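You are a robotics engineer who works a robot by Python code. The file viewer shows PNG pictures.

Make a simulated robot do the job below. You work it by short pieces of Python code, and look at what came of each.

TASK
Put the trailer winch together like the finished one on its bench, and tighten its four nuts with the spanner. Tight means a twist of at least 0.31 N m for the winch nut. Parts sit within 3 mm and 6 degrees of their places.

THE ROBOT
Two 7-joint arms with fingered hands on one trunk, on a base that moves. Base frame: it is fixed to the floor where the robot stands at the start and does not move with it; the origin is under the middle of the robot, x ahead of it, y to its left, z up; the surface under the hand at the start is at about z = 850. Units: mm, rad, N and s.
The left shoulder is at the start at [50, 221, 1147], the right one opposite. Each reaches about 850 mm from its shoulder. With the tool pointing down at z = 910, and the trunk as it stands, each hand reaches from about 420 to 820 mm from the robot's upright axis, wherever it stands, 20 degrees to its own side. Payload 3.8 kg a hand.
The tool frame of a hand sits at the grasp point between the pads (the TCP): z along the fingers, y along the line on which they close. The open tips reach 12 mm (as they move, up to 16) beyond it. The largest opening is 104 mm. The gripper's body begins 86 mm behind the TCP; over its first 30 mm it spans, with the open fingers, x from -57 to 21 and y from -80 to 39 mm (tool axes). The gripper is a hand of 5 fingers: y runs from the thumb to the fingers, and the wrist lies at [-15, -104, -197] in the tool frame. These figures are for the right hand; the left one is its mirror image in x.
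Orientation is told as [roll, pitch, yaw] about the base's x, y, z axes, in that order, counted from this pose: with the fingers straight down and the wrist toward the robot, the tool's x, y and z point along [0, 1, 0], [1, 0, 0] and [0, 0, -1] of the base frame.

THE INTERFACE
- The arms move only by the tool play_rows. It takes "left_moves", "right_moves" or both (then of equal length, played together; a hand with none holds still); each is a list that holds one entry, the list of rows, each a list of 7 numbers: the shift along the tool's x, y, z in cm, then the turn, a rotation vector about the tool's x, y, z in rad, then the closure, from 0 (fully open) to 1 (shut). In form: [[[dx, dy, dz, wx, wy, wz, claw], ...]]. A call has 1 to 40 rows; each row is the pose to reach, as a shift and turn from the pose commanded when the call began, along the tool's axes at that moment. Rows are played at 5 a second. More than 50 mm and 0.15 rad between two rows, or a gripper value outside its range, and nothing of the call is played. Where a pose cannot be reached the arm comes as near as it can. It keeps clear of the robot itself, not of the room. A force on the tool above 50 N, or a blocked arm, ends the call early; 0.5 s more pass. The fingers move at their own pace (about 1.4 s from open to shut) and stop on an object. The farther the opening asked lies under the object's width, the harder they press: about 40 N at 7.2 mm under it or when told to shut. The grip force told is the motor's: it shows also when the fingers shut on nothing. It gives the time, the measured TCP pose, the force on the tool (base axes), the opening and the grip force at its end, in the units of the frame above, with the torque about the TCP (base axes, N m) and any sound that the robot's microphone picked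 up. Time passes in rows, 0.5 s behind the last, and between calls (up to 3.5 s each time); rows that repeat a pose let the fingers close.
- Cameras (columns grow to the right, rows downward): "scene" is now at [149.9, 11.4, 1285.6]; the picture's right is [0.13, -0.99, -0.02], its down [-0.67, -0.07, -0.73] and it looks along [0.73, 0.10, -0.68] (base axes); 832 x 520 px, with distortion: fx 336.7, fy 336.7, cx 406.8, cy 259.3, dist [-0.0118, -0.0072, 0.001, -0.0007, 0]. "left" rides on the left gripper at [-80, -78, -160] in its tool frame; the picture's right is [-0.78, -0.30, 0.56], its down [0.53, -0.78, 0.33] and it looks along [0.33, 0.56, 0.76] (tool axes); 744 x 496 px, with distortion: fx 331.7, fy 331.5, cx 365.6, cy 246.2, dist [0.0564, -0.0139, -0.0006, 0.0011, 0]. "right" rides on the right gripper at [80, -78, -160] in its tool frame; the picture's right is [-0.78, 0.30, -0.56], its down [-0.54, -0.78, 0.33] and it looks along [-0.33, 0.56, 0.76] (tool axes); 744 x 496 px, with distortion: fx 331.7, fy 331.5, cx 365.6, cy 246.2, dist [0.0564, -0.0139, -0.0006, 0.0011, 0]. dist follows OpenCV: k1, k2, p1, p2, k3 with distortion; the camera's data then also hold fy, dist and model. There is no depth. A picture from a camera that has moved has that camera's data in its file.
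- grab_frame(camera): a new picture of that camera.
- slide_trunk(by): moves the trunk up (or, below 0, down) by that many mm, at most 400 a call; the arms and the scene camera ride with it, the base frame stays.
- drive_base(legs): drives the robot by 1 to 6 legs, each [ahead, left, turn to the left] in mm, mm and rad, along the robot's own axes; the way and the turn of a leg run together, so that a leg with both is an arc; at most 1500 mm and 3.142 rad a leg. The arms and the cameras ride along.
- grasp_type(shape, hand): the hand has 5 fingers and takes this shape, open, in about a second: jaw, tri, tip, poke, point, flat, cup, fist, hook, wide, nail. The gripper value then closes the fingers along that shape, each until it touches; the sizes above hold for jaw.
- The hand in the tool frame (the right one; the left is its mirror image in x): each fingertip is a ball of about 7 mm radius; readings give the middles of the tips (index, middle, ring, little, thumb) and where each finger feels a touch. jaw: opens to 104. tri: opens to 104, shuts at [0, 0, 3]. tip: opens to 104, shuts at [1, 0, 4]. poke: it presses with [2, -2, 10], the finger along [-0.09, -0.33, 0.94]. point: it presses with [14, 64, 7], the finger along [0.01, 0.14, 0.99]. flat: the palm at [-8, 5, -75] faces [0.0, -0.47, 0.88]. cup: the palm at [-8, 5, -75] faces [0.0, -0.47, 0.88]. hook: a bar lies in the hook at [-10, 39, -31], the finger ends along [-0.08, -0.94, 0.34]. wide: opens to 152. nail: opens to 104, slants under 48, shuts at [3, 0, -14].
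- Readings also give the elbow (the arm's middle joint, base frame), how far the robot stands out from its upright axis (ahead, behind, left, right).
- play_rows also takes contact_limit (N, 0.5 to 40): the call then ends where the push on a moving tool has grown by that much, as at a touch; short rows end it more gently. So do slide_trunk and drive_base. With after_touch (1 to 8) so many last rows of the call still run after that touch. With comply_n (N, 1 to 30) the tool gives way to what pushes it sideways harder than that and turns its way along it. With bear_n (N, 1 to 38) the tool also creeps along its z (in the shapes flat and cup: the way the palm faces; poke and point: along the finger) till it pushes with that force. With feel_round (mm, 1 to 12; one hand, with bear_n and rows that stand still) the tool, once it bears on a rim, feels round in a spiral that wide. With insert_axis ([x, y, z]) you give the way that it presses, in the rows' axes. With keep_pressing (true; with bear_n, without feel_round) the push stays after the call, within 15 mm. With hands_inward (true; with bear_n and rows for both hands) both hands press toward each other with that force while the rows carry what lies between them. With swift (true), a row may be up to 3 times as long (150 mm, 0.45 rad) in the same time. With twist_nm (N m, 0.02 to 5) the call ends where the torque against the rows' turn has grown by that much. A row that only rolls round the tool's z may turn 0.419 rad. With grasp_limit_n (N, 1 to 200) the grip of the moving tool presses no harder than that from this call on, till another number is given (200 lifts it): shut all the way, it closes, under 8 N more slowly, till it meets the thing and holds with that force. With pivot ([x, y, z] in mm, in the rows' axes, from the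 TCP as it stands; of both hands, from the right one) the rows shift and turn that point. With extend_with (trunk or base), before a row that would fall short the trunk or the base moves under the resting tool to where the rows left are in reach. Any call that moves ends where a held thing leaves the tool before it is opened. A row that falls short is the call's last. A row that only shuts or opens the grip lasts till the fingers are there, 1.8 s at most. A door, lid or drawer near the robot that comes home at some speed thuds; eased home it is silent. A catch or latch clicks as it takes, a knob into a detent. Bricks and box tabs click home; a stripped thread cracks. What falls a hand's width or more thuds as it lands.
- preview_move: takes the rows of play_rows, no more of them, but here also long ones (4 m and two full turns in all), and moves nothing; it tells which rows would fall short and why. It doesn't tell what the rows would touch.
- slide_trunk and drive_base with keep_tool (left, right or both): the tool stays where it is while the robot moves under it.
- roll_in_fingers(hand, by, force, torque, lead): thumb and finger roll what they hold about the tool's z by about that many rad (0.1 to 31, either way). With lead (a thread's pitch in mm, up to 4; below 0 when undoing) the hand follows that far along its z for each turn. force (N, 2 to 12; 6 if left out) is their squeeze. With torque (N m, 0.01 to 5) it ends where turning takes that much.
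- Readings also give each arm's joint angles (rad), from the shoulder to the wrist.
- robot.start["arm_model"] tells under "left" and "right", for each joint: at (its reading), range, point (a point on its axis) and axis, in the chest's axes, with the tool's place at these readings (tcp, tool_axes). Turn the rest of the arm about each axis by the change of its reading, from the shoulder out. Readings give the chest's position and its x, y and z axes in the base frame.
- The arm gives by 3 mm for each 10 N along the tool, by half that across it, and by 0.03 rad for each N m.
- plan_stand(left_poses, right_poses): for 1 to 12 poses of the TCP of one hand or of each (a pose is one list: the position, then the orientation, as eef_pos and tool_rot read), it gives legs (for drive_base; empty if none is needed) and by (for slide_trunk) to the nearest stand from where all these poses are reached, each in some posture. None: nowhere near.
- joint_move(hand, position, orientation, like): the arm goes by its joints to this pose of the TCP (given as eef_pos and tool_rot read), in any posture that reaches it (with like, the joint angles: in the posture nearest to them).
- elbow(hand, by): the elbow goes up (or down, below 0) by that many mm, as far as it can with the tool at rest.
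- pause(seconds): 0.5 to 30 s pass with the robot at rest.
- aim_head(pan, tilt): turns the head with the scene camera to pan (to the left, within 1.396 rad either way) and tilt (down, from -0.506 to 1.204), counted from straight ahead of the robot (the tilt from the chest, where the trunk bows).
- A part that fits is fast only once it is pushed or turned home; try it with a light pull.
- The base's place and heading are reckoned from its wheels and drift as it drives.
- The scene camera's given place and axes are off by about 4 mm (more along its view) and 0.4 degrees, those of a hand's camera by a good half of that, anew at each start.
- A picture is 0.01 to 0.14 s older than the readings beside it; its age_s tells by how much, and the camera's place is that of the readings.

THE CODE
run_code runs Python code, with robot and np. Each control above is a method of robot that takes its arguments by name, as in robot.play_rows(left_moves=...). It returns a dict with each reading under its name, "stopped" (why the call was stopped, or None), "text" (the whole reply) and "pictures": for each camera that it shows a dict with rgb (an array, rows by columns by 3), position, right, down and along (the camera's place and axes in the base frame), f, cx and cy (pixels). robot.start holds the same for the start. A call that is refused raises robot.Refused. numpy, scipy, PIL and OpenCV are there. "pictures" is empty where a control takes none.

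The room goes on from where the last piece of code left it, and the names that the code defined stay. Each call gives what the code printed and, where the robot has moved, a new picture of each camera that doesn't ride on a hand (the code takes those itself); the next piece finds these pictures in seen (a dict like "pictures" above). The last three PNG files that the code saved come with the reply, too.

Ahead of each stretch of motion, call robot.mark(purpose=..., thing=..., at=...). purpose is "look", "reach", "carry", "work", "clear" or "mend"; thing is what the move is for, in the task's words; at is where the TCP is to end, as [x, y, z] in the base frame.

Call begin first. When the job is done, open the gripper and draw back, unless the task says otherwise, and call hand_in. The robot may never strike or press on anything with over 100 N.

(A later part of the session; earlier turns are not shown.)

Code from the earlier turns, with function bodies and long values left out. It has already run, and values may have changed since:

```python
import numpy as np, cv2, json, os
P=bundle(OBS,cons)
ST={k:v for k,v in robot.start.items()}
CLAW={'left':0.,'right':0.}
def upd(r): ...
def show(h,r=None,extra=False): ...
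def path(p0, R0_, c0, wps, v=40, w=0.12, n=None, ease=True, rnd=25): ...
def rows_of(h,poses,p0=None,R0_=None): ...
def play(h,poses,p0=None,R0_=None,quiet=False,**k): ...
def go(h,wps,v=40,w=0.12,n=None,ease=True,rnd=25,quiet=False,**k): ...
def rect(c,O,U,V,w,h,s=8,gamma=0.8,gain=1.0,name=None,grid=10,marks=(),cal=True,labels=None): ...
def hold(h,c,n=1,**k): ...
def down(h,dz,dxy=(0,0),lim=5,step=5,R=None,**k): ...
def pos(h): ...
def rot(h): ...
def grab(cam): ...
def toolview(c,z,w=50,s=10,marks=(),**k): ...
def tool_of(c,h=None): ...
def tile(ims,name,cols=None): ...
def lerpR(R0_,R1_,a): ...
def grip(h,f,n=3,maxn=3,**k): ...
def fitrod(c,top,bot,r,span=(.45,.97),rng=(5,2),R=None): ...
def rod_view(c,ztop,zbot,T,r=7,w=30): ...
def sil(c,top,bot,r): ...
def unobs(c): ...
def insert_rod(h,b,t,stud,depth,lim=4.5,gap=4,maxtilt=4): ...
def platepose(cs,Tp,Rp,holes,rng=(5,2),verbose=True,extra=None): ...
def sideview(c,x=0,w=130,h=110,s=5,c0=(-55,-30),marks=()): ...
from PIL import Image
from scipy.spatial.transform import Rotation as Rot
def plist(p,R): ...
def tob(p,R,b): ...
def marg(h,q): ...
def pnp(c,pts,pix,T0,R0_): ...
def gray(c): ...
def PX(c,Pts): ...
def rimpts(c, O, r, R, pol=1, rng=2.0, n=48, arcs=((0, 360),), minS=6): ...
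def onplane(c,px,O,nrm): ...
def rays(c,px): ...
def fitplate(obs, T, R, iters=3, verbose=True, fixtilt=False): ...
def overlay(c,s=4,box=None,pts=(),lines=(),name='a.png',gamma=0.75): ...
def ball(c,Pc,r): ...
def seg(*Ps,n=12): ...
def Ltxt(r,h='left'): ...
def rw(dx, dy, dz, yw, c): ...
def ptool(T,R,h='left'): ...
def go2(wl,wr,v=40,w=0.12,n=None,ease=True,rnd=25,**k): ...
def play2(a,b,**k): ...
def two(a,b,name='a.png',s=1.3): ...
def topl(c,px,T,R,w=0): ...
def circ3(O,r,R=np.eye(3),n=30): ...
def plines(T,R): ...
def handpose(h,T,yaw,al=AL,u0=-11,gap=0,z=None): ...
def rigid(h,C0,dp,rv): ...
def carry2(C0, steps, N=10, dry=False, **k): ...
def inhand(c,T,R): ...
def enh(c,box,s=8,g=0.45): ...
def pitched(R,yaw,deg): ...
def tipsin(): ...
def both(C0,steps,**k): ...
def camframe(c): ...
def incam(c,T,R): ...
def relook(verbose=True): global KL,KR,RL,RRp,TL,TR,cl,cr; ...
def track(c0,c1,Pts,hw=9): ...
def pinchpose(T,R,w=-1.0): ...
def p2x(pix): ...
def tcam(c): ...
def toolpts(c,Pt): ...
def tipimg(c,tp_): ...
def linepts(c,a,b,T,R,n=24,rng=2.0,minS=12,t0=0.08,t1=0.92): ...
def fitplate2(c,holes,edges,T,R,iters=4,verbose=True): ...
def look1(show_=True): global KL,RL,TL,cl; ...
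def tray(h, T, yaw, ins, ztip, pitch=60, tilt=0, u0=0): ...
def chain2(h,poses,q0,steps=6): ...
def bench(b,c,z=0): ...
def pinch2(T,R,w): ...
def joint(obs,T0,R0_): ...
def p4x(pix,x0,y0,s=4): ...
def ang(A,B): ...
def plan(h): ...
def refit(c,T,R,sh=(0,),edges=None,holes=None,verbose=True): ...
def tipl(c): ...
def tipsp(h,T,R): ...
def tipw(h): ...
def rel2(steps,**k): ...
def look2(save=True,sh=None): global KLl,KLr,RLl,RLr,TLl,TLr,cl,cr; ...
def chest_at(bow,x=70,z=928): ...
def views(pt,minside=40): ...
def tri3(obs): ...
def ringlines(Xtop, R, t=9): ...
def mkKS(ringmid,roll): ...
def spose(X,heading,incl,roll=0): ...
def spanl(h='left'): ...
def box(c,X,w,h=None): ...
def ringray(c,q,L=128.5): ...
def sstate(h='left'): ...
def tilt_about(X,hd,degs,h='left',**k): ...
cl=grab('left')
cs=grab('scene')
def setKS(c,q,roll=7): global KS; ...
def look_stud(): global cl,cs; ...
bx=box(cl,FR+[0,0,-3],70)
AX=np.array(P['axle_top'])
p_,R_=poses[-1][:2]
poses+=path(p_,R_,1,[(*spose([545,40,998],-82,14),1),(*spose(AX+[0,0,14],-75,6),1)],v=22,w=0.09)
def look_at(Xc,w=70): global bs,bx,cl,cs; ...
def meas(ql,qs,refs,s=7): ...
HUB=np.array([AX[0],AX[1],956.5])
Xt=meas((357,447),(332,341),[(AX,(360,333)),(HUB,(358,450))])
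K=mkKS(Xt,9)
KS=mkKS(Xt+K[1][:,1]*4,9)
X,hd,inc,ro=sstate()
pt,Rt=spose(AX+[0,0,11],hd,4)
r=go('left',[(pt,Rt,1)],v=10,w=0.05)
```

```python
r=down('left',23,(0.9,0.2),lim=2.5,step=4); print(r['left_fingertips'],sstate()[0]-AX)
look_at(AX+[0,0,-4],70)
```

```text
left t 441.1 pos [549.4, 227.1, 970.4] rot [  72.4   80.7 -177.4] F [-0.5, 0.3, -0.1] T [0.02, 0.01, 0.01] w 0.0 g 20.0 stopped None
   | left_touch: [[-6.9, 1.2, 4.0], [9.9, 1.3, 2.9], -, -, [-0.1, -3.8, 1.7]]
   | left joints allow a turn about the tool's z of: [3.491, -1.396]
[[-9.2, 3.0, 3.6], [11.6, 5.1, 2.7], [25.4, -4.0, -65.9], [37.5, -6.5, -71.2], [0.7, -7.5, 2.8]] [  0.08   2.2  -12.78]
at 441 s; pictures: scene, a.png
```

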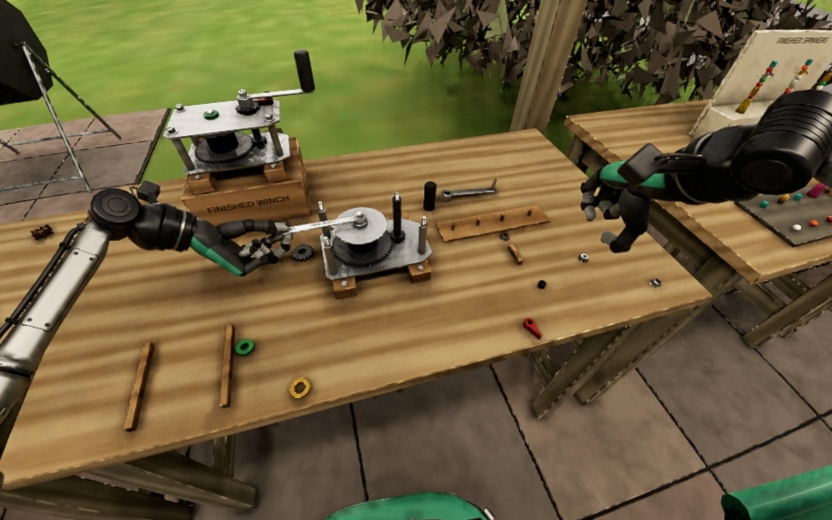

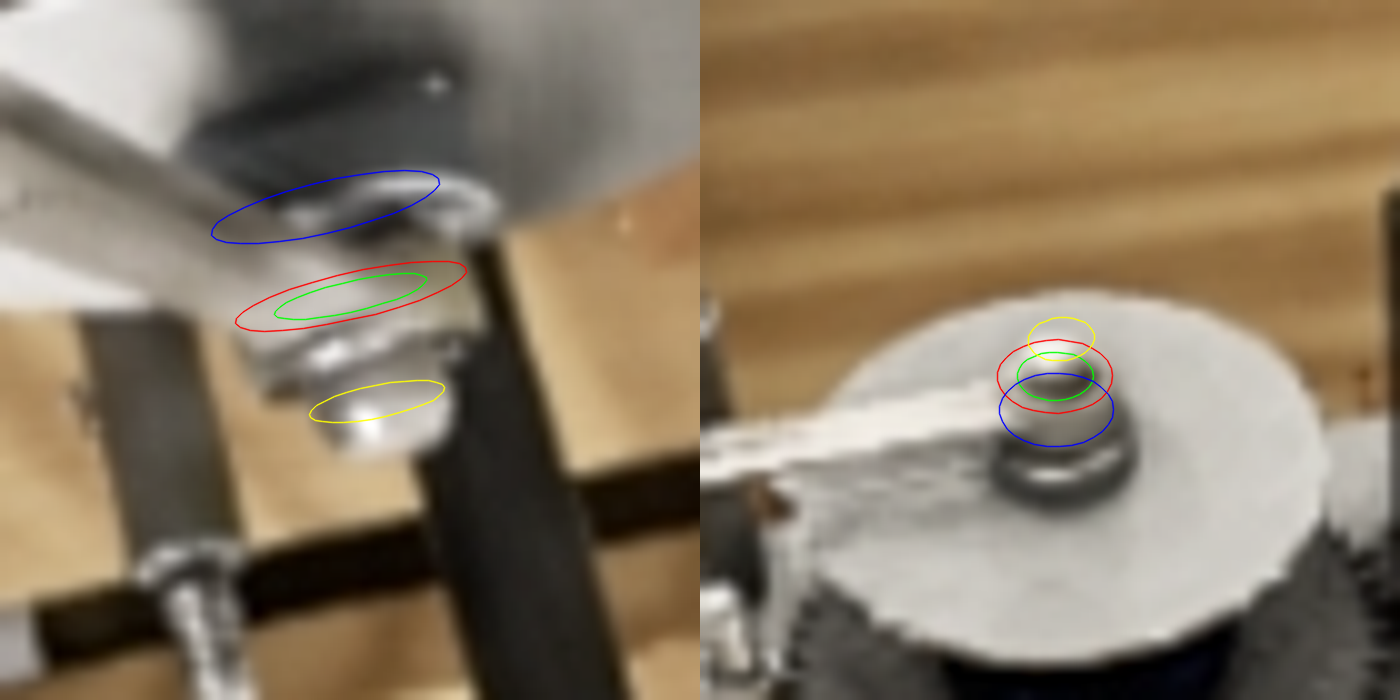

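```python
X,hd,inc,ro=sstate(); X=X+[0,0,2]
r=tilt_about(X,hd,np.arange(1.5,18.1,1.5),contact_limit=8); print(r['left_fingertips'],sstate()[0]-AX,sstate()[1:])
look_at(AX+[0,0,-4],70)
```

```text
left t 443.5 pos [548.8, 222.6, 994.0] rot [ 26.6  74.  137.9] F [-1.9, 2.0, -3.5] T [0.08, 0.0, 0.0] w 0.0 g 20.3 stopped stopped in row 9 (left hand): the force on the tool changed by as much as was asked; the commanded pose now lies on the row's line, as far along as the tool got
   | left_touch: [[-7.0, 1.1, 4.4], [7.5, 4.1, 4.1], -, -, [0.0, -1.9, 1.9]]
   | left joints allow a turn about the tool's z of: [6.283, -1.047]
   | stopped in row 9 (left hand): the force on the tool changed by as much as was asked; the commanded pose now lies on the row's line, as far along as the tool got
[[-8.8, 5.1, 4.9], [6.3, 9.3, 4.3], [25.4, -4.0, -65.9], [37.5, -6.5, -71.2], [0.1, -6.1, 2.0]] [ -1.16   2.1  -14.98] (np.float64(-77.80086780882013), np.float64(15.56951981482645), np.float64(0.311998232083515))
at 443 s; pictures: scene, a.png
```

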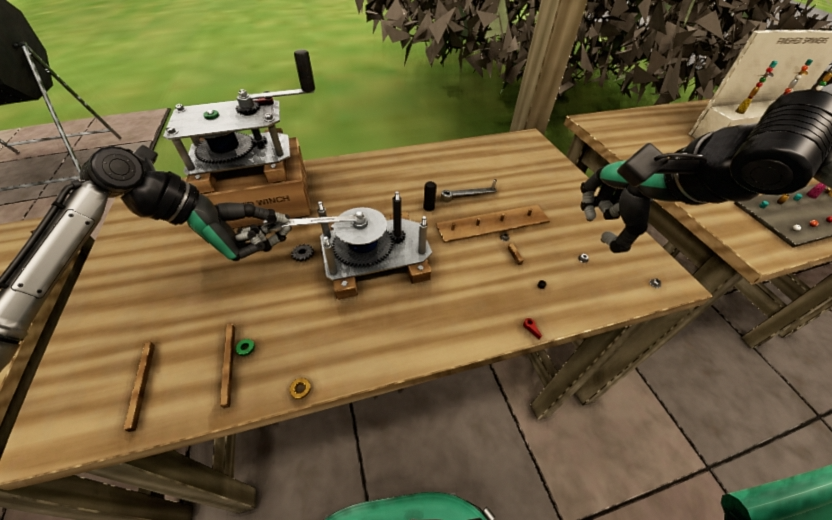

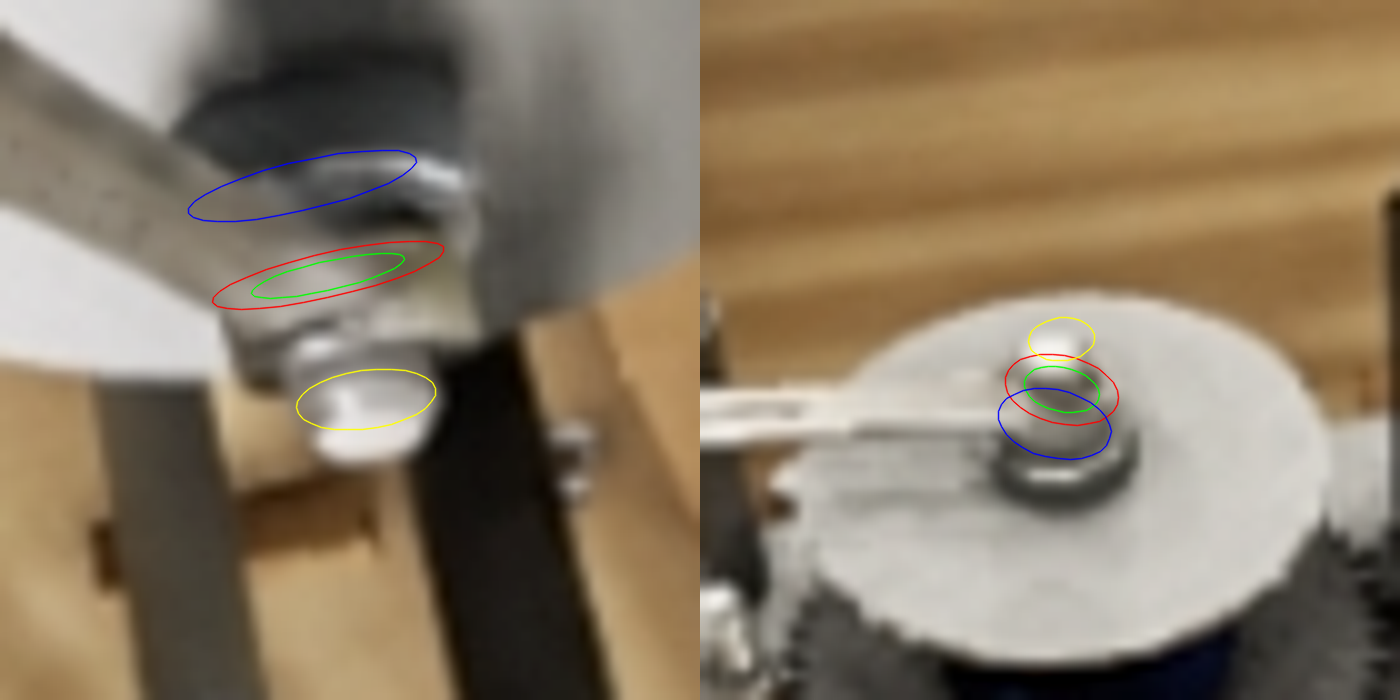

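```python
a_=(rot('left')@KS[1])[:,2]; n_=-(rot('left')@KS[1])[:,1]
cl0=cl
p=pos('left');R=rot('left')
d=-a_*5+n_*3.5
r=play('left',[(p+d*t,R,1) for t in (.2,.4,.6,.8,1,1,1,1,1)],contact_limit=14); F=np.array(r['left_mean force']); print('axial',F@a_,'normal',F@n_,r['left_fingertips'])
r=upd(robot.pause(seconds=3)); show('left',r,True); F=np.array(r['left_mean force']); print('axial',F@a_,'normal',F@n_)
cl=grab('left')
tile([Image.fromarray(overlay(c,6,(335,265,465,375),[],[],None,gamma=.8)) for c in(cl0,cl)],'a.png')
```

```text
left t 445.4 pos [548.9, 223.7, 995.6] rot [ 25.3  73.5 136.5] F [0.2, -3.7, -11.9] T [0.06, 0.0, -0.02] w 0.0 g 19.7 stopped None
   | left_mean force: [-0.8, -3.6, -12.18]
   | left_touch: [[-6.4, 1.8, 3.6], [6.9, 4.7, 3.7], -, -, [-1.7, -0.9, 2.6]]
   | right_mean force: [0.12, -0.04, 0.26]
   | left joints allow a turn about the tool's z of: [6.283, -1.047]
axial 6.4959487183191165 normal -10.842534337519705 [[-8.8, 5.1, 4.9], [6.3, 8.3, 3.3], [25.4, -4.0, -65.9], [37.5, -6.5, -71.2], [-1.1, -5.2, 2.0]]
left t 448.4 pos [549.3, 225.3, 995.8] rot [ 24.5  73.7 135.8] F [1.0, -3.0, -10.9] T [0.06, -0.17, -0.07] w 0.0 g 20.2 stopped None
   | left_mean force: [-0.02, -3.35, -11.21]
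   | left_touch: [[-7.0, 2.2, -0.3], [10.0, 5.8, 4.4], -, -, [-2.0, -0.6, 2.1]]
   | right_mean force: [0.0, -0.06, 0.02]
   tips [[-10.6, 3.0, 3.7], [10.3, 9.5, 4.3], [25.4, -4.0, -65.9], [37.5, -6.5, -71.2], [-2.6, -4.9, 2.3]] q [0.7, 0.644, -0.496, 1.574, 1.361, -1.447, 2.459]
axial 6.158978984558736 normal -9.924881599533704
at 448 s; pictures: scene, a.png
```

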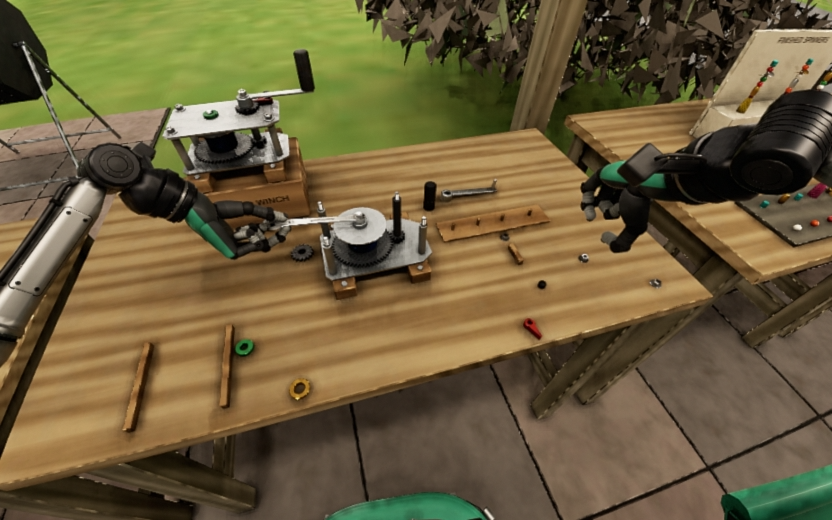

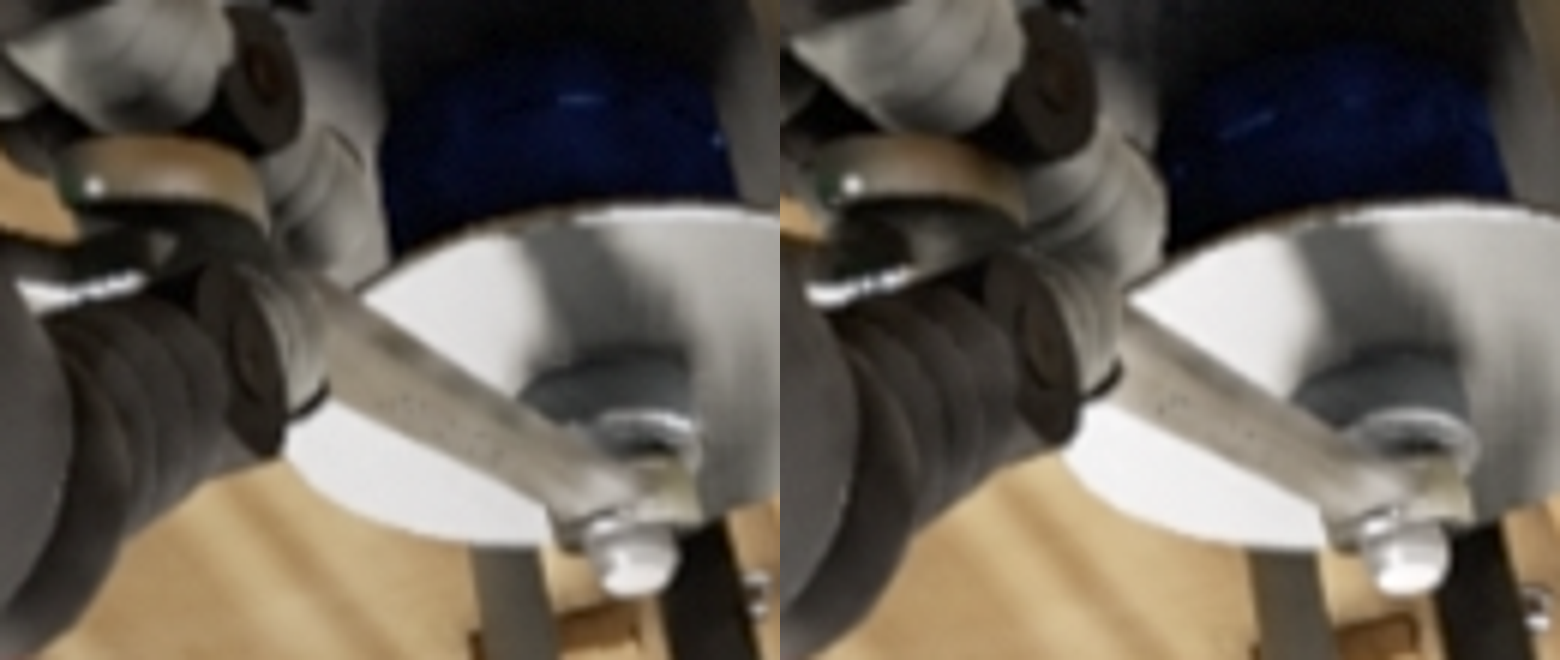

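```python
X,hd,inc,ro=sstate(); ax_=np.array([-np.sin(np.radians(hd)),np.cos(np.radians(hd)),0])
p=pos('left');R=rot('left'); G=p+R@[0,0,4]
# commanded pose is about d beyond the measured one: undo d first
poses=[(p-d*.5,R,1),(p-d,R,1)]
G0=G-d; 
for t in np.linspace(0,1,7)[1:]:
    Q=Rot.from_rotvec(ax_*np.radians(14*t)).as_matrix(); Gt=G0+np.array([-.3,1.6,-13])*t
    poses.append((Gt-Q@R@[0,0,4],Q@R,1))
r=play('left',poses+[poses[-1]],contact_limit=25); print(r['left_fingertips'],sstate()[1:])
cl=grab('left'); cs=grab('scene')
tile([Image.fromarray(overlay(cl,5,(335,265,475,405),[],[],None,gamma=.8)),Image.fromarray(overlay(cs,5,(235,160,375,300),[],[],None,gamma=.8))],'a.png')
```

```text
left t 450.7 pos [548.7, 225.5, 982.9] rot [  8.9  61.9 121.6] F [-0.9, 3.0, 1.2] T [-0.2, -0.2, -0.04] w 0.0 g 20.7 stopped None
   | left_touch: [[-7.1, 4.7, -4.2], [10.7, 2.4, 2.6], -, -, [-2.2, -3.5, 4.4]]
   | left joints allow a turn about the tool's z of: [6.283, -0.873]
[[-8.8, 5.5, 3.7], [10.6, 6.5, 3.7], [25.4, -4.0, -65.9], [37.5, -6.5, -71.2], [-2.1, -6.4, 2.9]] (np.float64(-77.46134695842603), np.float64(29.274982624238586), np.float64(-0.04792625220607728))
at 451 s; pictures: scene, a.png
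```

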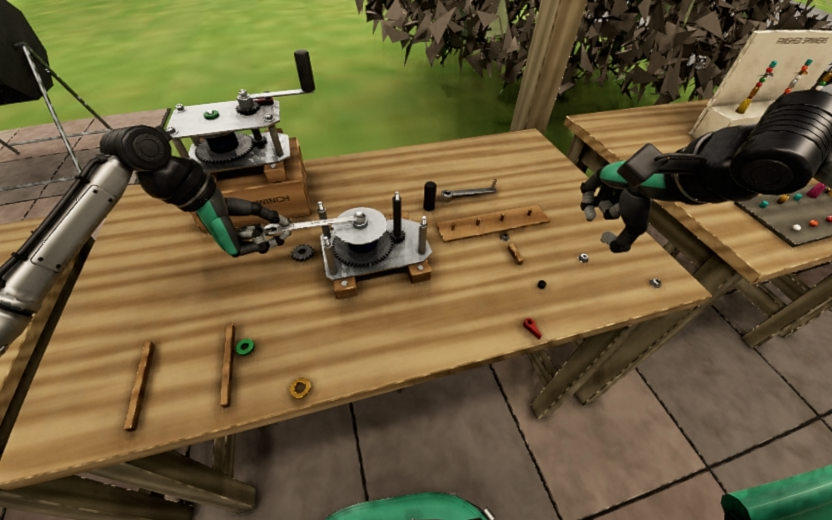

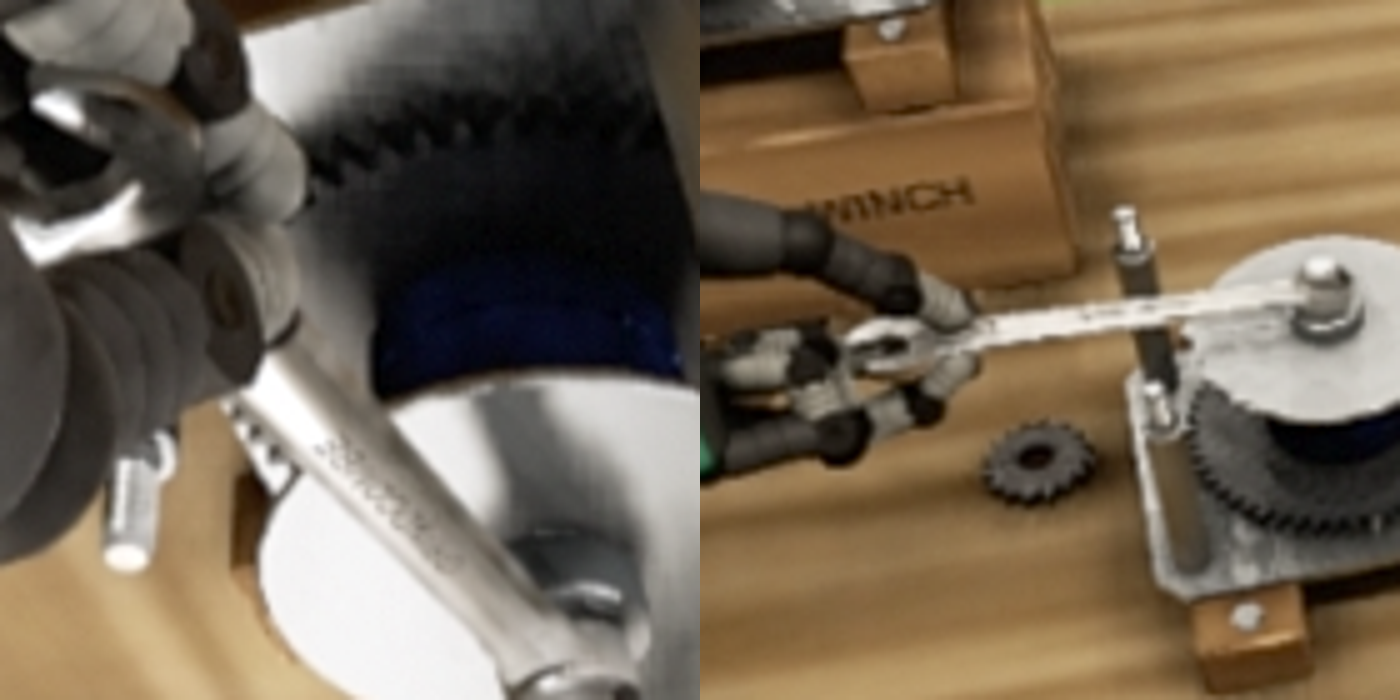

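```python
p=pos('left');R=rot('left'); G=p+R@[0,0,4]
poses=[]
for t in np.linspace(0,1,6)[1:]:
    Q=Rot.from_rotvec(ax_*np.radians(-24*t)).as_matrix(); Gt=G+np.array([-.4,2.4,-7])*t
    poses.append((Gt-Q@R@[0,0,4],Q@R,1))
p1,R1=poses[-1][:2]
Q=Rot.from_rotvec(ax_*np.radians(-3)).as_matrix()
poses+=[(p1+[0,0,z],Q@R1,1) for z in (1,4,9,15,23,33,42)]
r=play('left',poses,contact_limit=6); print(r['left_fingertips'],sstate()[0]-AX,sstate()[1:])
look_at(AX+[0,0,15],100)
```

```text
left t 453.6 pos [550.1, 224.0, 990.9] rot [  78.    80.9 -171.4] F [0.5, -2.9, -3.7] T [0.15, -0.03, -0.12] w 0.0 g 19.7 stopped stopped in row 11 (left hand): the force on the tool changed by as much as was asked; the commanded pose now lies on the row's line, as far along as the tool got
   | left_touch: [[-4.0, 1.0, -5.7], [9.6, 5.9, 3.7], -, -, [1.2, -1.4, 0.6]]
   | left joints allow a turn about the tool's z of: [1.571, -1.571]
   | stopped in row 11 (left hand): the force on the tool changed by as much as was asked; the commanded pose now lies on the row's line, as far along as the tool got
[[-7.7, -0.7, 2.2], [8.0, 8.7, 3.6], [25.4, -4.0, -65.9], [37.5, -6.5, -71.2], [2.1, -4.6, 2.0]] [ 1.61 -0.85  9.8 ] (np.float64(-77.57275438036669), np.float64(3.1008100240767376), np.float64(0.1637825140966459))
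at 454 s; pictures: scene, a.png
```

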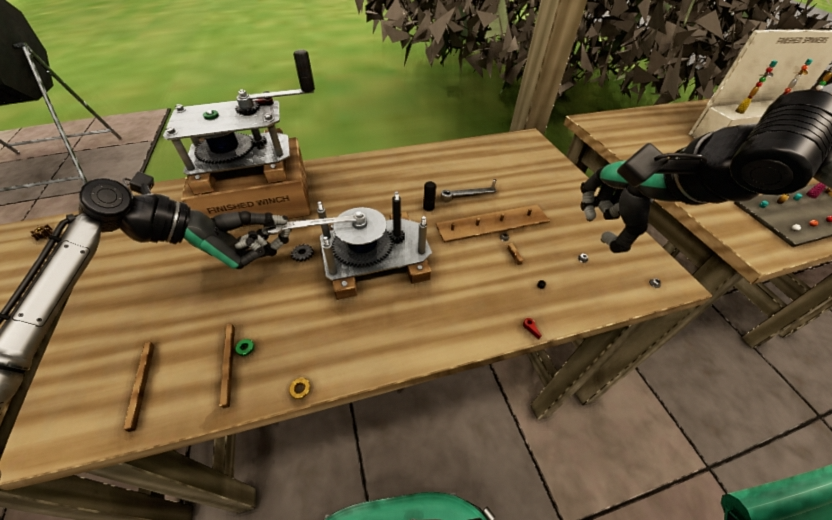

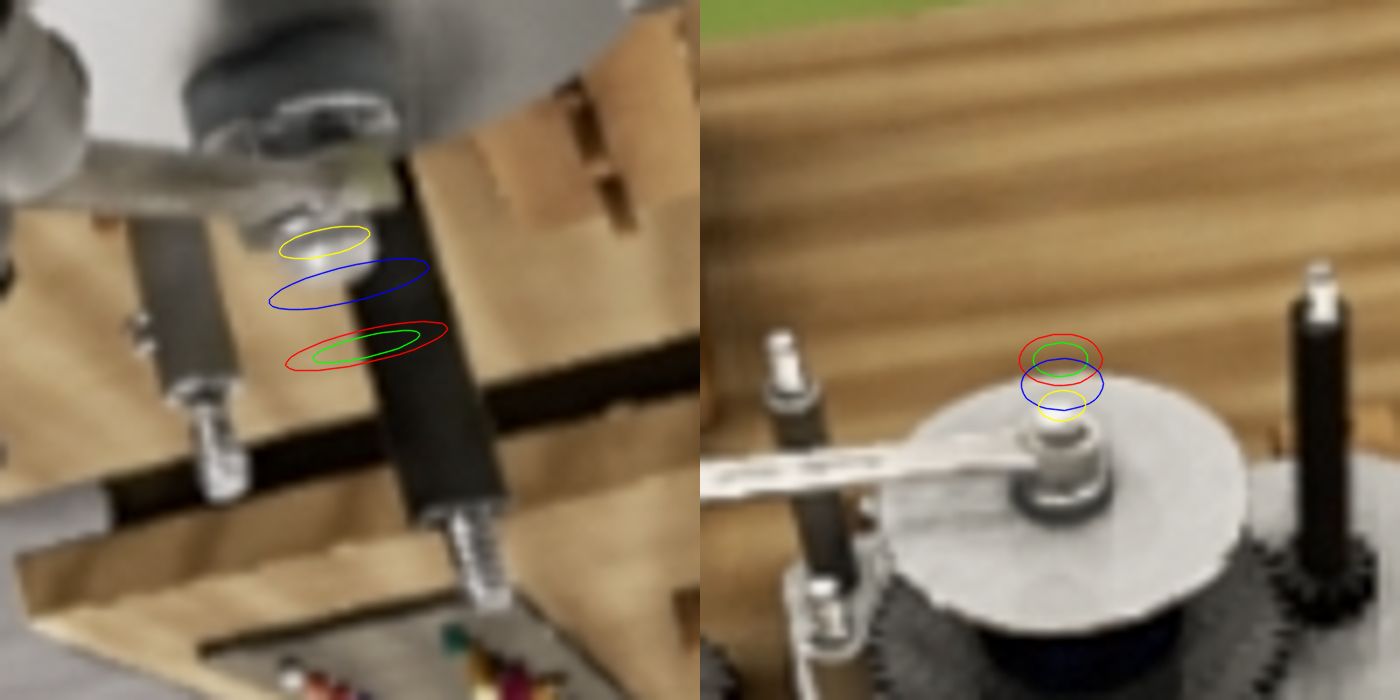

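```python
p=pos('left');R=rot('left'); G=p+R@[0,0,4]
poses=[(p+[0,-.4,-3],R,1),(p+[0,-.8,-9],R,1),(p+[0,-.6,-15],R,1),(p+[0,-.2,-19],R,1)]
G1=G+[0,-.2,-19]
for a,z in((2,0),(4,1),(6,2),(8,3),(9,5),(9,8),(9,8)):
    Q=Rot.from_rotvec(ax_*np.radians(-a)).as_matrix(); poses.append((G1+[0,0,z]-Q@R@[0,0,4],Q@R,1))
r=play('left',poses,contact_limit=12); print(r['left_fingertips'],sstate()[0]-AX,sstate()[1:])
cl=grab('left'); cs=grab('scene')
tile([Image.fromarray(overlay(cl,5,(335,255,475,395),[],spanl(),None,gamma=.8)),Image.fromarray(overlay(cs,5,(235,160,375,300),[],[],None,gamma=.8))],'a.png')
```

```text
left t 456.2 pos [547.4, 226.9, 979.2] rot [ 124.4   77.6 -125.9] F [-1.3, 0.3, -3.0] T [0.27, -0.04, -0.11] w 0.0 g 19.6 stopped None
   | left_touch: [[-3.7, 1.1, -2.7], [6.5, 5.0, 6.3], -, -, [0.8, -2.2, -1.2]]
   | left joints allow a turn about the tool's z of: [1.396, -1.222]
[[-8.3, -0.9, 3.5], [8.0, 8.7, 3.6], [25.4, -4.0, -65.9], [37.5, -6.5, -71.2], [1.0, -5.2, 2.3]] [-1.52  2.47 18.36] (np.float64(-77.71856905325966), np.float64(-5.834548959518715), np.float64(0.2692261290340322))
at 456 s; pictures: scene, a.png
```

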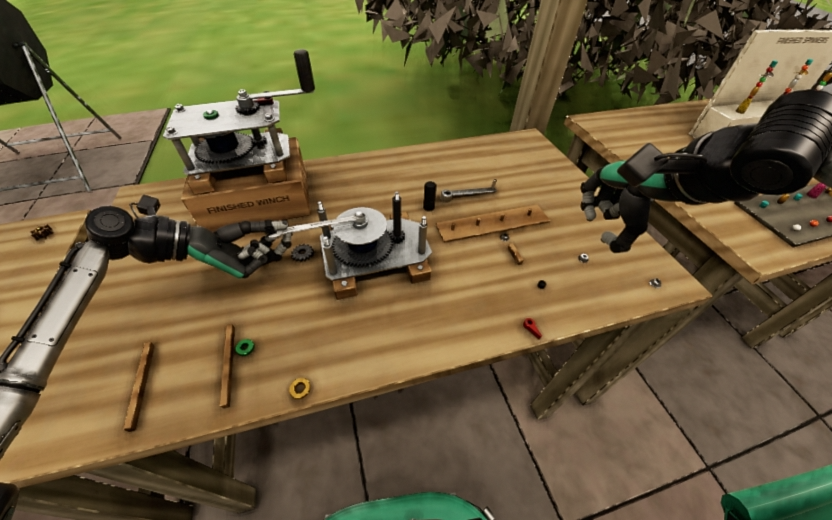

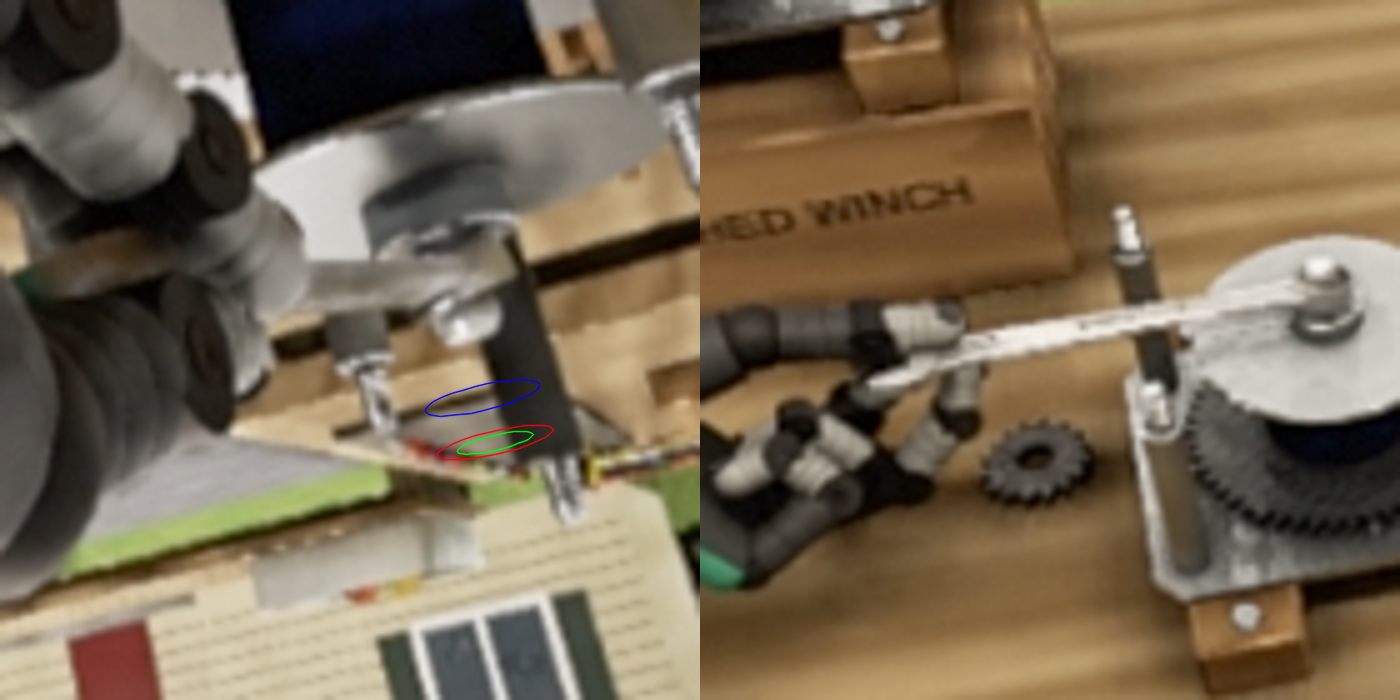

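```python
p=pos('left');R=rot('left')
poses=[(p+[0,dy,-z],R,1) for z,dy in((3,.3),(9,.9),(17,1.2),(25,.9),(32,.3),(36,-.2),(37,-.4))]
r=play('left',poses,contact_limit=12); print(r['left_fingertips'])
r=hold('left',0.8,3)
upd(robot.grasp_type(shape='tip',hand='left')); CLAW['left']=0
cl=grab('left'); cs=grab('scene')
tile([Image.fromarray(overlay(cl,5,(315,235,475,395),[],[],None,gamma=.8)),Image.fromarray(overlay(cs,5,(225,160,385,320),[],[],None,gamma=.8))],'a.png')
```

```text
left t 458.3 pos [549.6, 225.3, 943.3] rot [ 126.9   77.3 -123.4] F [-0.8, 0.0, 1.6] T [-0.04, -0.1, -0.05] w 0.0 g 20.2 stopped None
   | left_touch: [[-6.4, 3.9, -7.3], [8.1, 3.9, 2.9], -, -, [1.1, -0.5, 1.9]]
   | left joints allow a turn about the tool's z of: [2.967, -0.873]
[[-8.4, -0.1, 3.1], [8.7, 6.8, 3.1], [25.4, -4.0, -65.9], [37.5, -6.5, -71.2], [0.0, -5.9, 3.3]]
left t 460.2 pos [550.1, 226.7, 943.7] rot [ 125.5   77.5 -124.5] F [0.0, -0.1, 0.3] T [-0.01, 0.0, 0.04] w 22.3 g 0.0 stopped None
   | left_mean force: [-0.2, 0.02, 0.29]
   | right_mean force: [0.22, 0.19, -0.09]
   | left joints allow a turn about the tool's z of: [2.967, -0.873]
at 461 s; pictures: scene, a.png
```

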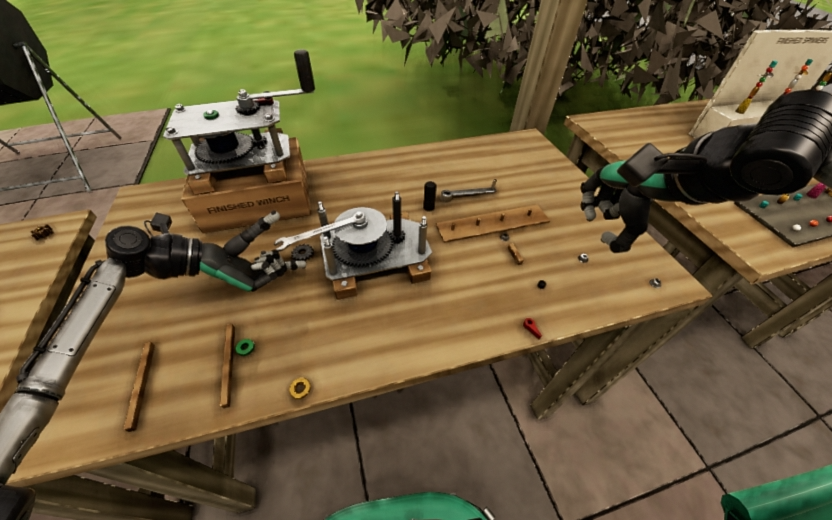

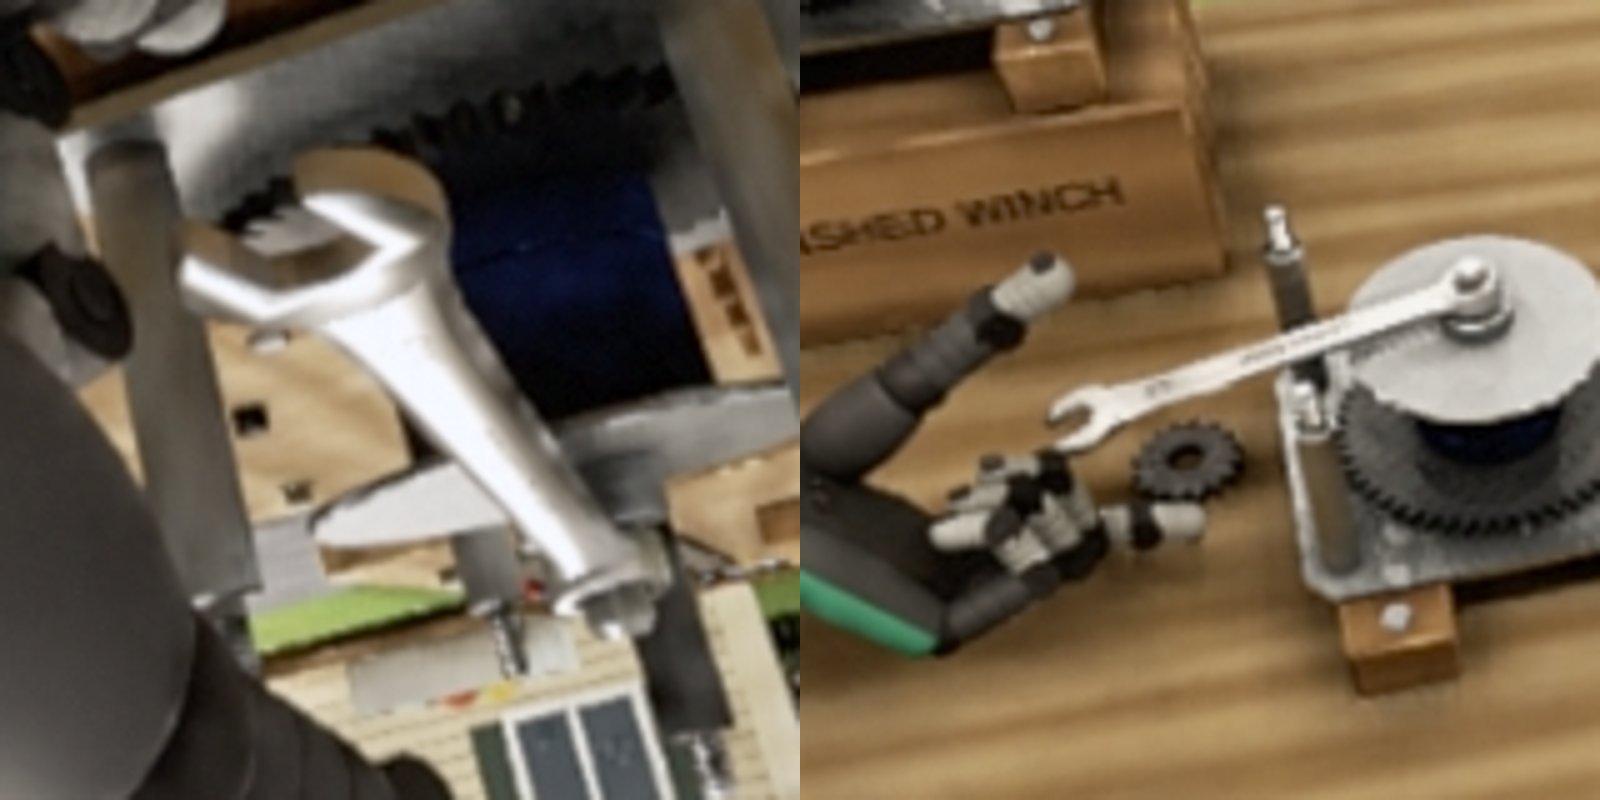

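```python
ql=p4x([(385,298),(612,588),(447,272),(322,325)],315,235,5); qs=p4x([(313,407),(672,283)],225,160,5)
RTOP=np.array([AX[0],AX[1],966.5])
print('ring offs',np.array(ql[1])-PX(cl,np.array([RTOP]))[0],np.array(qs[1])-PX(cs,np.array([RTOP]))[0])
os_=np.array(qs[1])-PX(cs,np.array([RTOP]))[0]
X,e=tri3([(cl,ql[0]),(cs,np.array(qs[0])-os_)]); print('neck tri',X.round(1),e,np.linalg.norm(X-RTOP).round(1),(rot('left').T@(X-pos('left'))).round(1))
def onsphere(c,q,Cn,L):
    o,D=rays(c,np.array([q],float)); d=D[0]/np.linalg.norm(D[0]); b=(o-Cn)@d; t=-b-np.sqrt(b*b-((o-Cn)@(o-Cn)-L*L)); return o+d*t
for L in(136,137.5,139):
    X2=onsphere(cl,ql[0],RTOP,L); print(L,X2.round(1),(rot('left').T@(X2-pos('left'))).round(1))
print(rot('left').round(2),pos('left'),ST['left_fingertips'])
```

```text
ring offs [2.25 4.15] [-0.99  1.58]
neck tri [561.8 231.2 939.9] [2.3, 2.3] 137.2 [-13.3   1.5  -1.2]
136 [563.4 230.4 941.4] [-14.3  -0.    0.3]
137.5 [563.6 232.  941.8] [-14.8  -0.7  -1.2]
139 [563.7 233.7 942.2] [-15.4  -1.4  -2.6]
[[-0.93 -0.12  0.35]
 [-0.32 -0.18 -0.93]
 [ 0.18 -0.98  0.13]] [550.1  226.04 943.9 ] [[-2.1, 56.5, 2.6], [9.9, -2.5, -44.4], [24.9, -6.6, -54.7], [36.6, -7.3, -62.0], [-0.2, -59.7, 2.3]]
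at 461 s; pictures: none, as the robot has not moved
```

```python
neck=np.array([562.8,231,941.]); a_=np.array([16.2,-133.5,27.3]); a_/=np.linalg.norm(a_)
y_=np.array([0,0,-1.]); y_-=a_*(a_@y_); y_/=np.linalg.norm(y_); Rk=np.array([np.cross(y_,a_),y_,a_]).T
G=neck+a_*7+y_*2; pk=G-Rk@np.array([-1.0,-1.5,3.7]); print(pk)
r=go('left',[(pk,Rk,0.78)],n=6); r=hold('left',0.78,2); print(r['left_fingertips'])
cl=grab('left'); cs=grab('scene')
a=toolview(cl,0,60,10); 
def sv(c,y=-2,w=60,s=12):
    p,R=tool_of(c); return rect(c,p+R@[0,y,8],R[:,0],R[:,2],w,w,s,labels=(0,8),gamma=.8,grid=5)
tile([Image.fromarray(overlay(cl,7,(325,255,435,365),[],[(ball(cl,t,6),(0,255,255)) for t in tipw('left')[[0,4]]],None,gamma=.8)),sv(cl,-3.5)],'a.png')
```

```text
[562.28 226.98 938.23]
left t 464.9 pos [561.0, 226.8, 938.8] rot [-179.6   78.6  -83. ] F [-0.2, 0.4, 0.3] T [0.01, 0.0, 0.03] w 25.7 g 16.9 stopped None
   | left joints allow a turn about the tool's z of: [2.269, -0.524]
left t 465.8 pos [561.1, 226.7, 938.3] rot [-179.6   78.6  -83. ] F [0.1, -0.9, 0.3] T [0.01, 0.0, 0.01] w 22.5 g 0.1 stopped None
   | left_mean force: [0.1, -0.34, -0.09]
   | right_mean force: [0.13, -0.03, -0.03]
   | left joints allow a turn about the tool's z of: [2.269, -0.524]
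[[0.0, 20.3, 4.4], [8.9, -3.7, -46.7], [25.2, -7.4, -55.7], [35.8, -9.1, -61.3], [-0.8, -19.8, 2.9]]
at 466 s; pictures: scene, a.png
```

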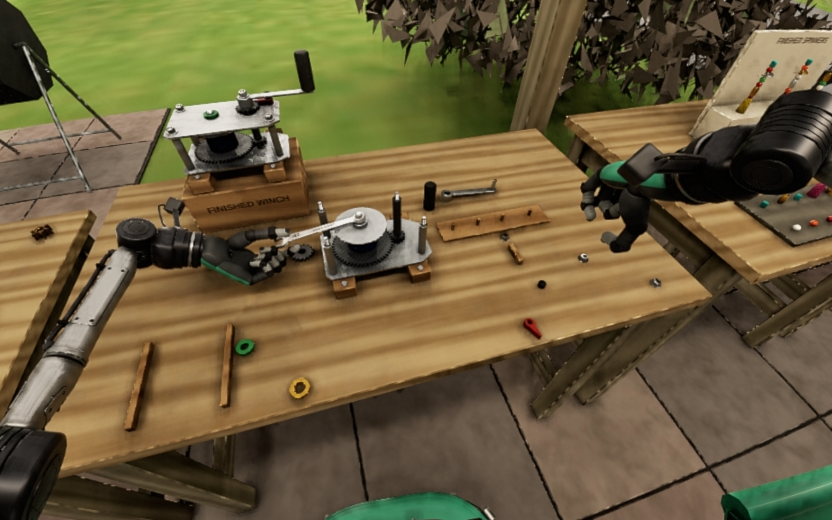

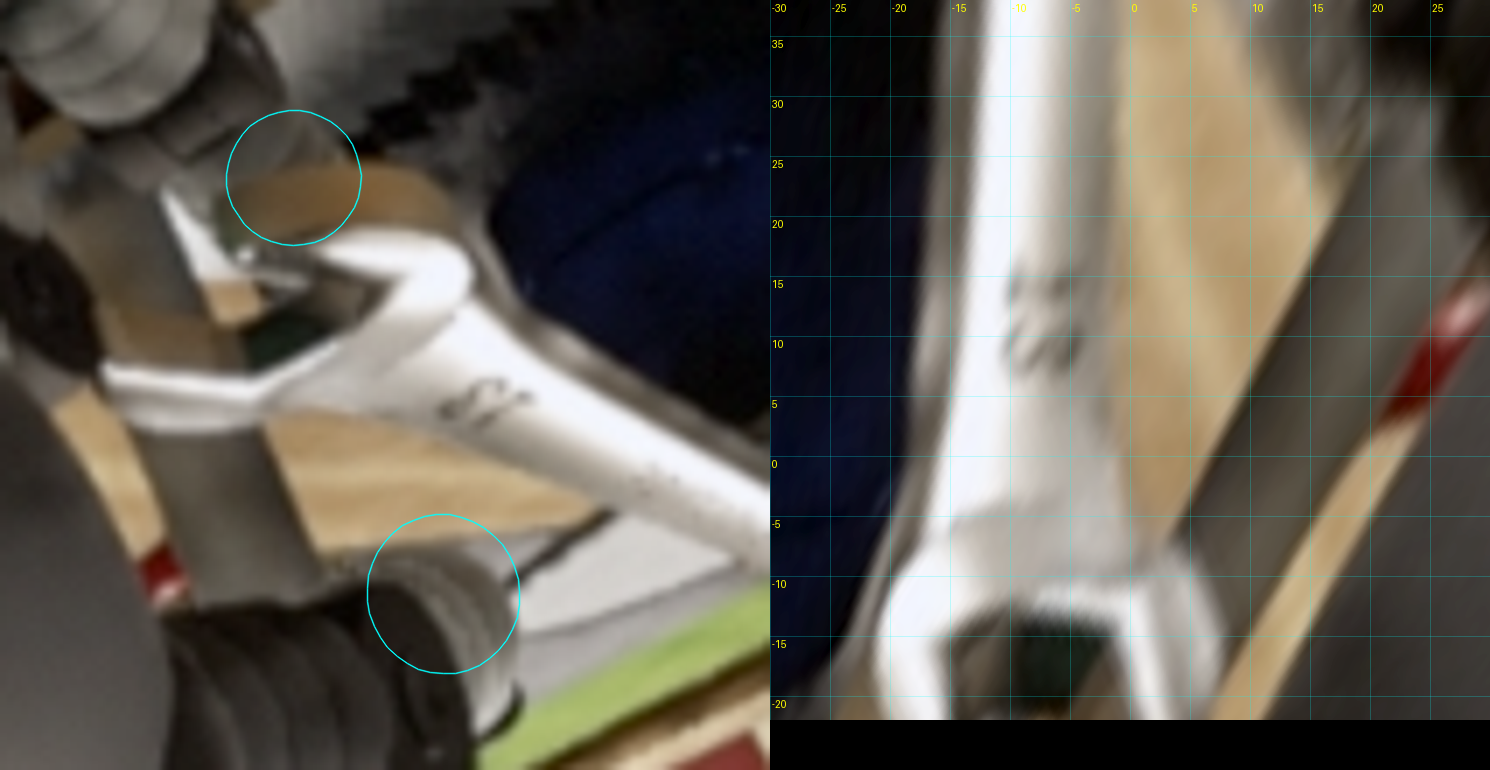

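```python
p,R=tool_of(cl)
qn=PX(cl,np.array([p+R@[-7.9,-3.5,-6.3]]))[0]
RT2=np.array([579,97.5,970.3])
for L in(136,137.5,139):
    X2=onsphere(cl,qn,RT2,L); print(L,X2.round(1),(R.T@(X2-p)).round(1))
print((R.T@(RT2-p)).round(1))
tile([Image.fromarray(overlay(cl,5,(335,255,475,395),[([RT2,neck],(255,0,0))],[],None,gamma=.8)),Image.fromarray(overlay(cs,10,(255,205,325,275),[([neck],(255,0,0))],[(ball(cs,t,6),(0,255,255)) for t in tipw('left')[[0,4]]],None,gamma=.8))],'a.png')
```

```text
136 [567.5 229.6 939.9] [-6.2 -1.8 -2.7]
137.5 [568.  231.2 940.3] [-6.9 -2.5 -4.2]
139 [568.5 232.9 940.8] [-7.6 -3.2 -5.7]
[ -2.1  -5.1 133.2]
at 466 s; pictures: a.png
```

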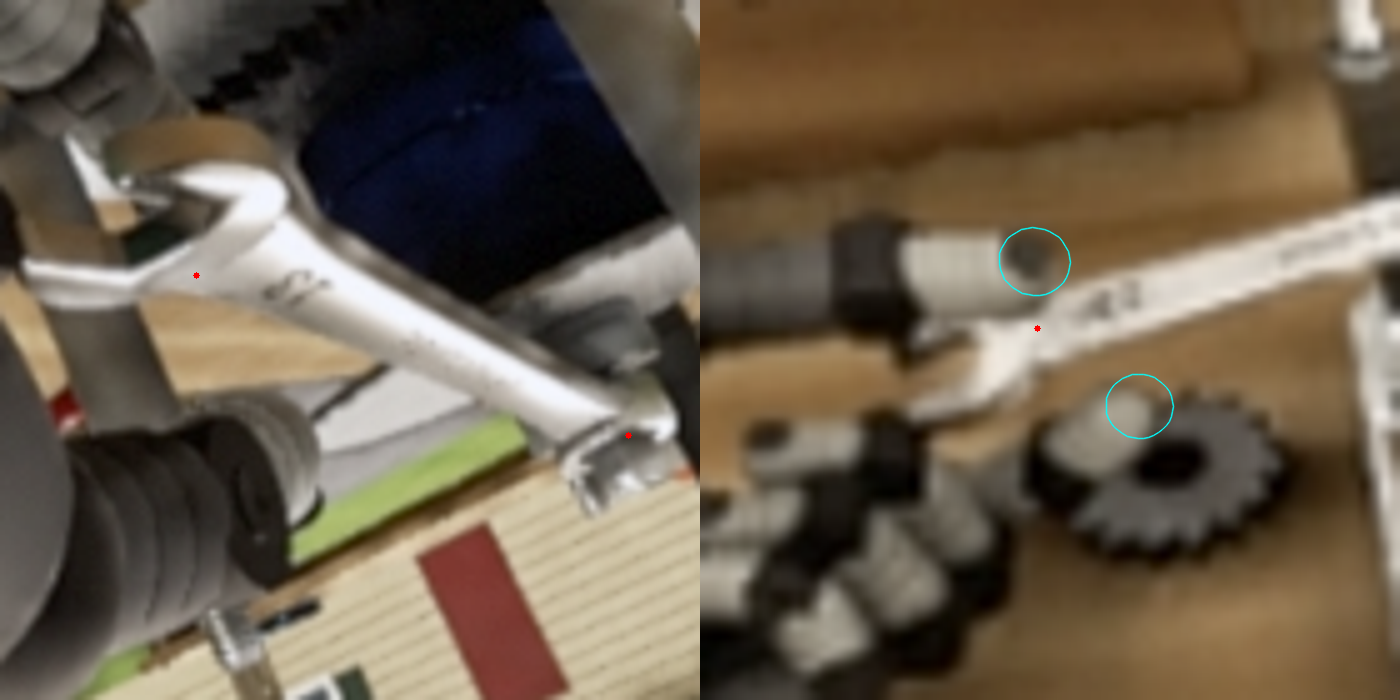

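```python
p=pos('left');R=rot('left'); p2=p+R@[-5.0,1.2,0]
r=play('left',[(p+(p2-p)*.6,R,0.8),(p2,R,0.84),(p2,R,0.88)],quiet=True)
r=grip('left',16,n=3)
cl=grab('left')
tile([Image.fromarray(overlay(cl,7,(325,255,435,365),[],[(ball(cl,t,6),(0,255,255)) for t in tipw('left')[[0,4]]],None,gamma=.8)),sv(cl,-2.5)],'a.png')
```

```text
left t 468.7 pos [566.9, 228.4, 937.3] rot [-179.6   78.6  -82.8] F [-0.3, -0.8, -0.7] T [0.0, 0.01, 0.0] w 0.0 g 16.3 stopped None
   | left_mean force: [0.15, -0.32, -0.18]
   | right_mean force: [0.08, 0.0, -0.07]
   | left joints allow a turn about the tool's z of: [2.094, -0.524]
   tips [[-2.0, 0.3, 2.9], [8.4, -4.4, -53.1], [24.7, -6.9, -60.9], [35.9, -7.8, -66.1], [4.6, -4.4, 1.2]] q [0.661, 0.433, -0.344, 1.004, 1.669, -1.415, 1.595]
at 469 s; pictures: scene, a.png
```

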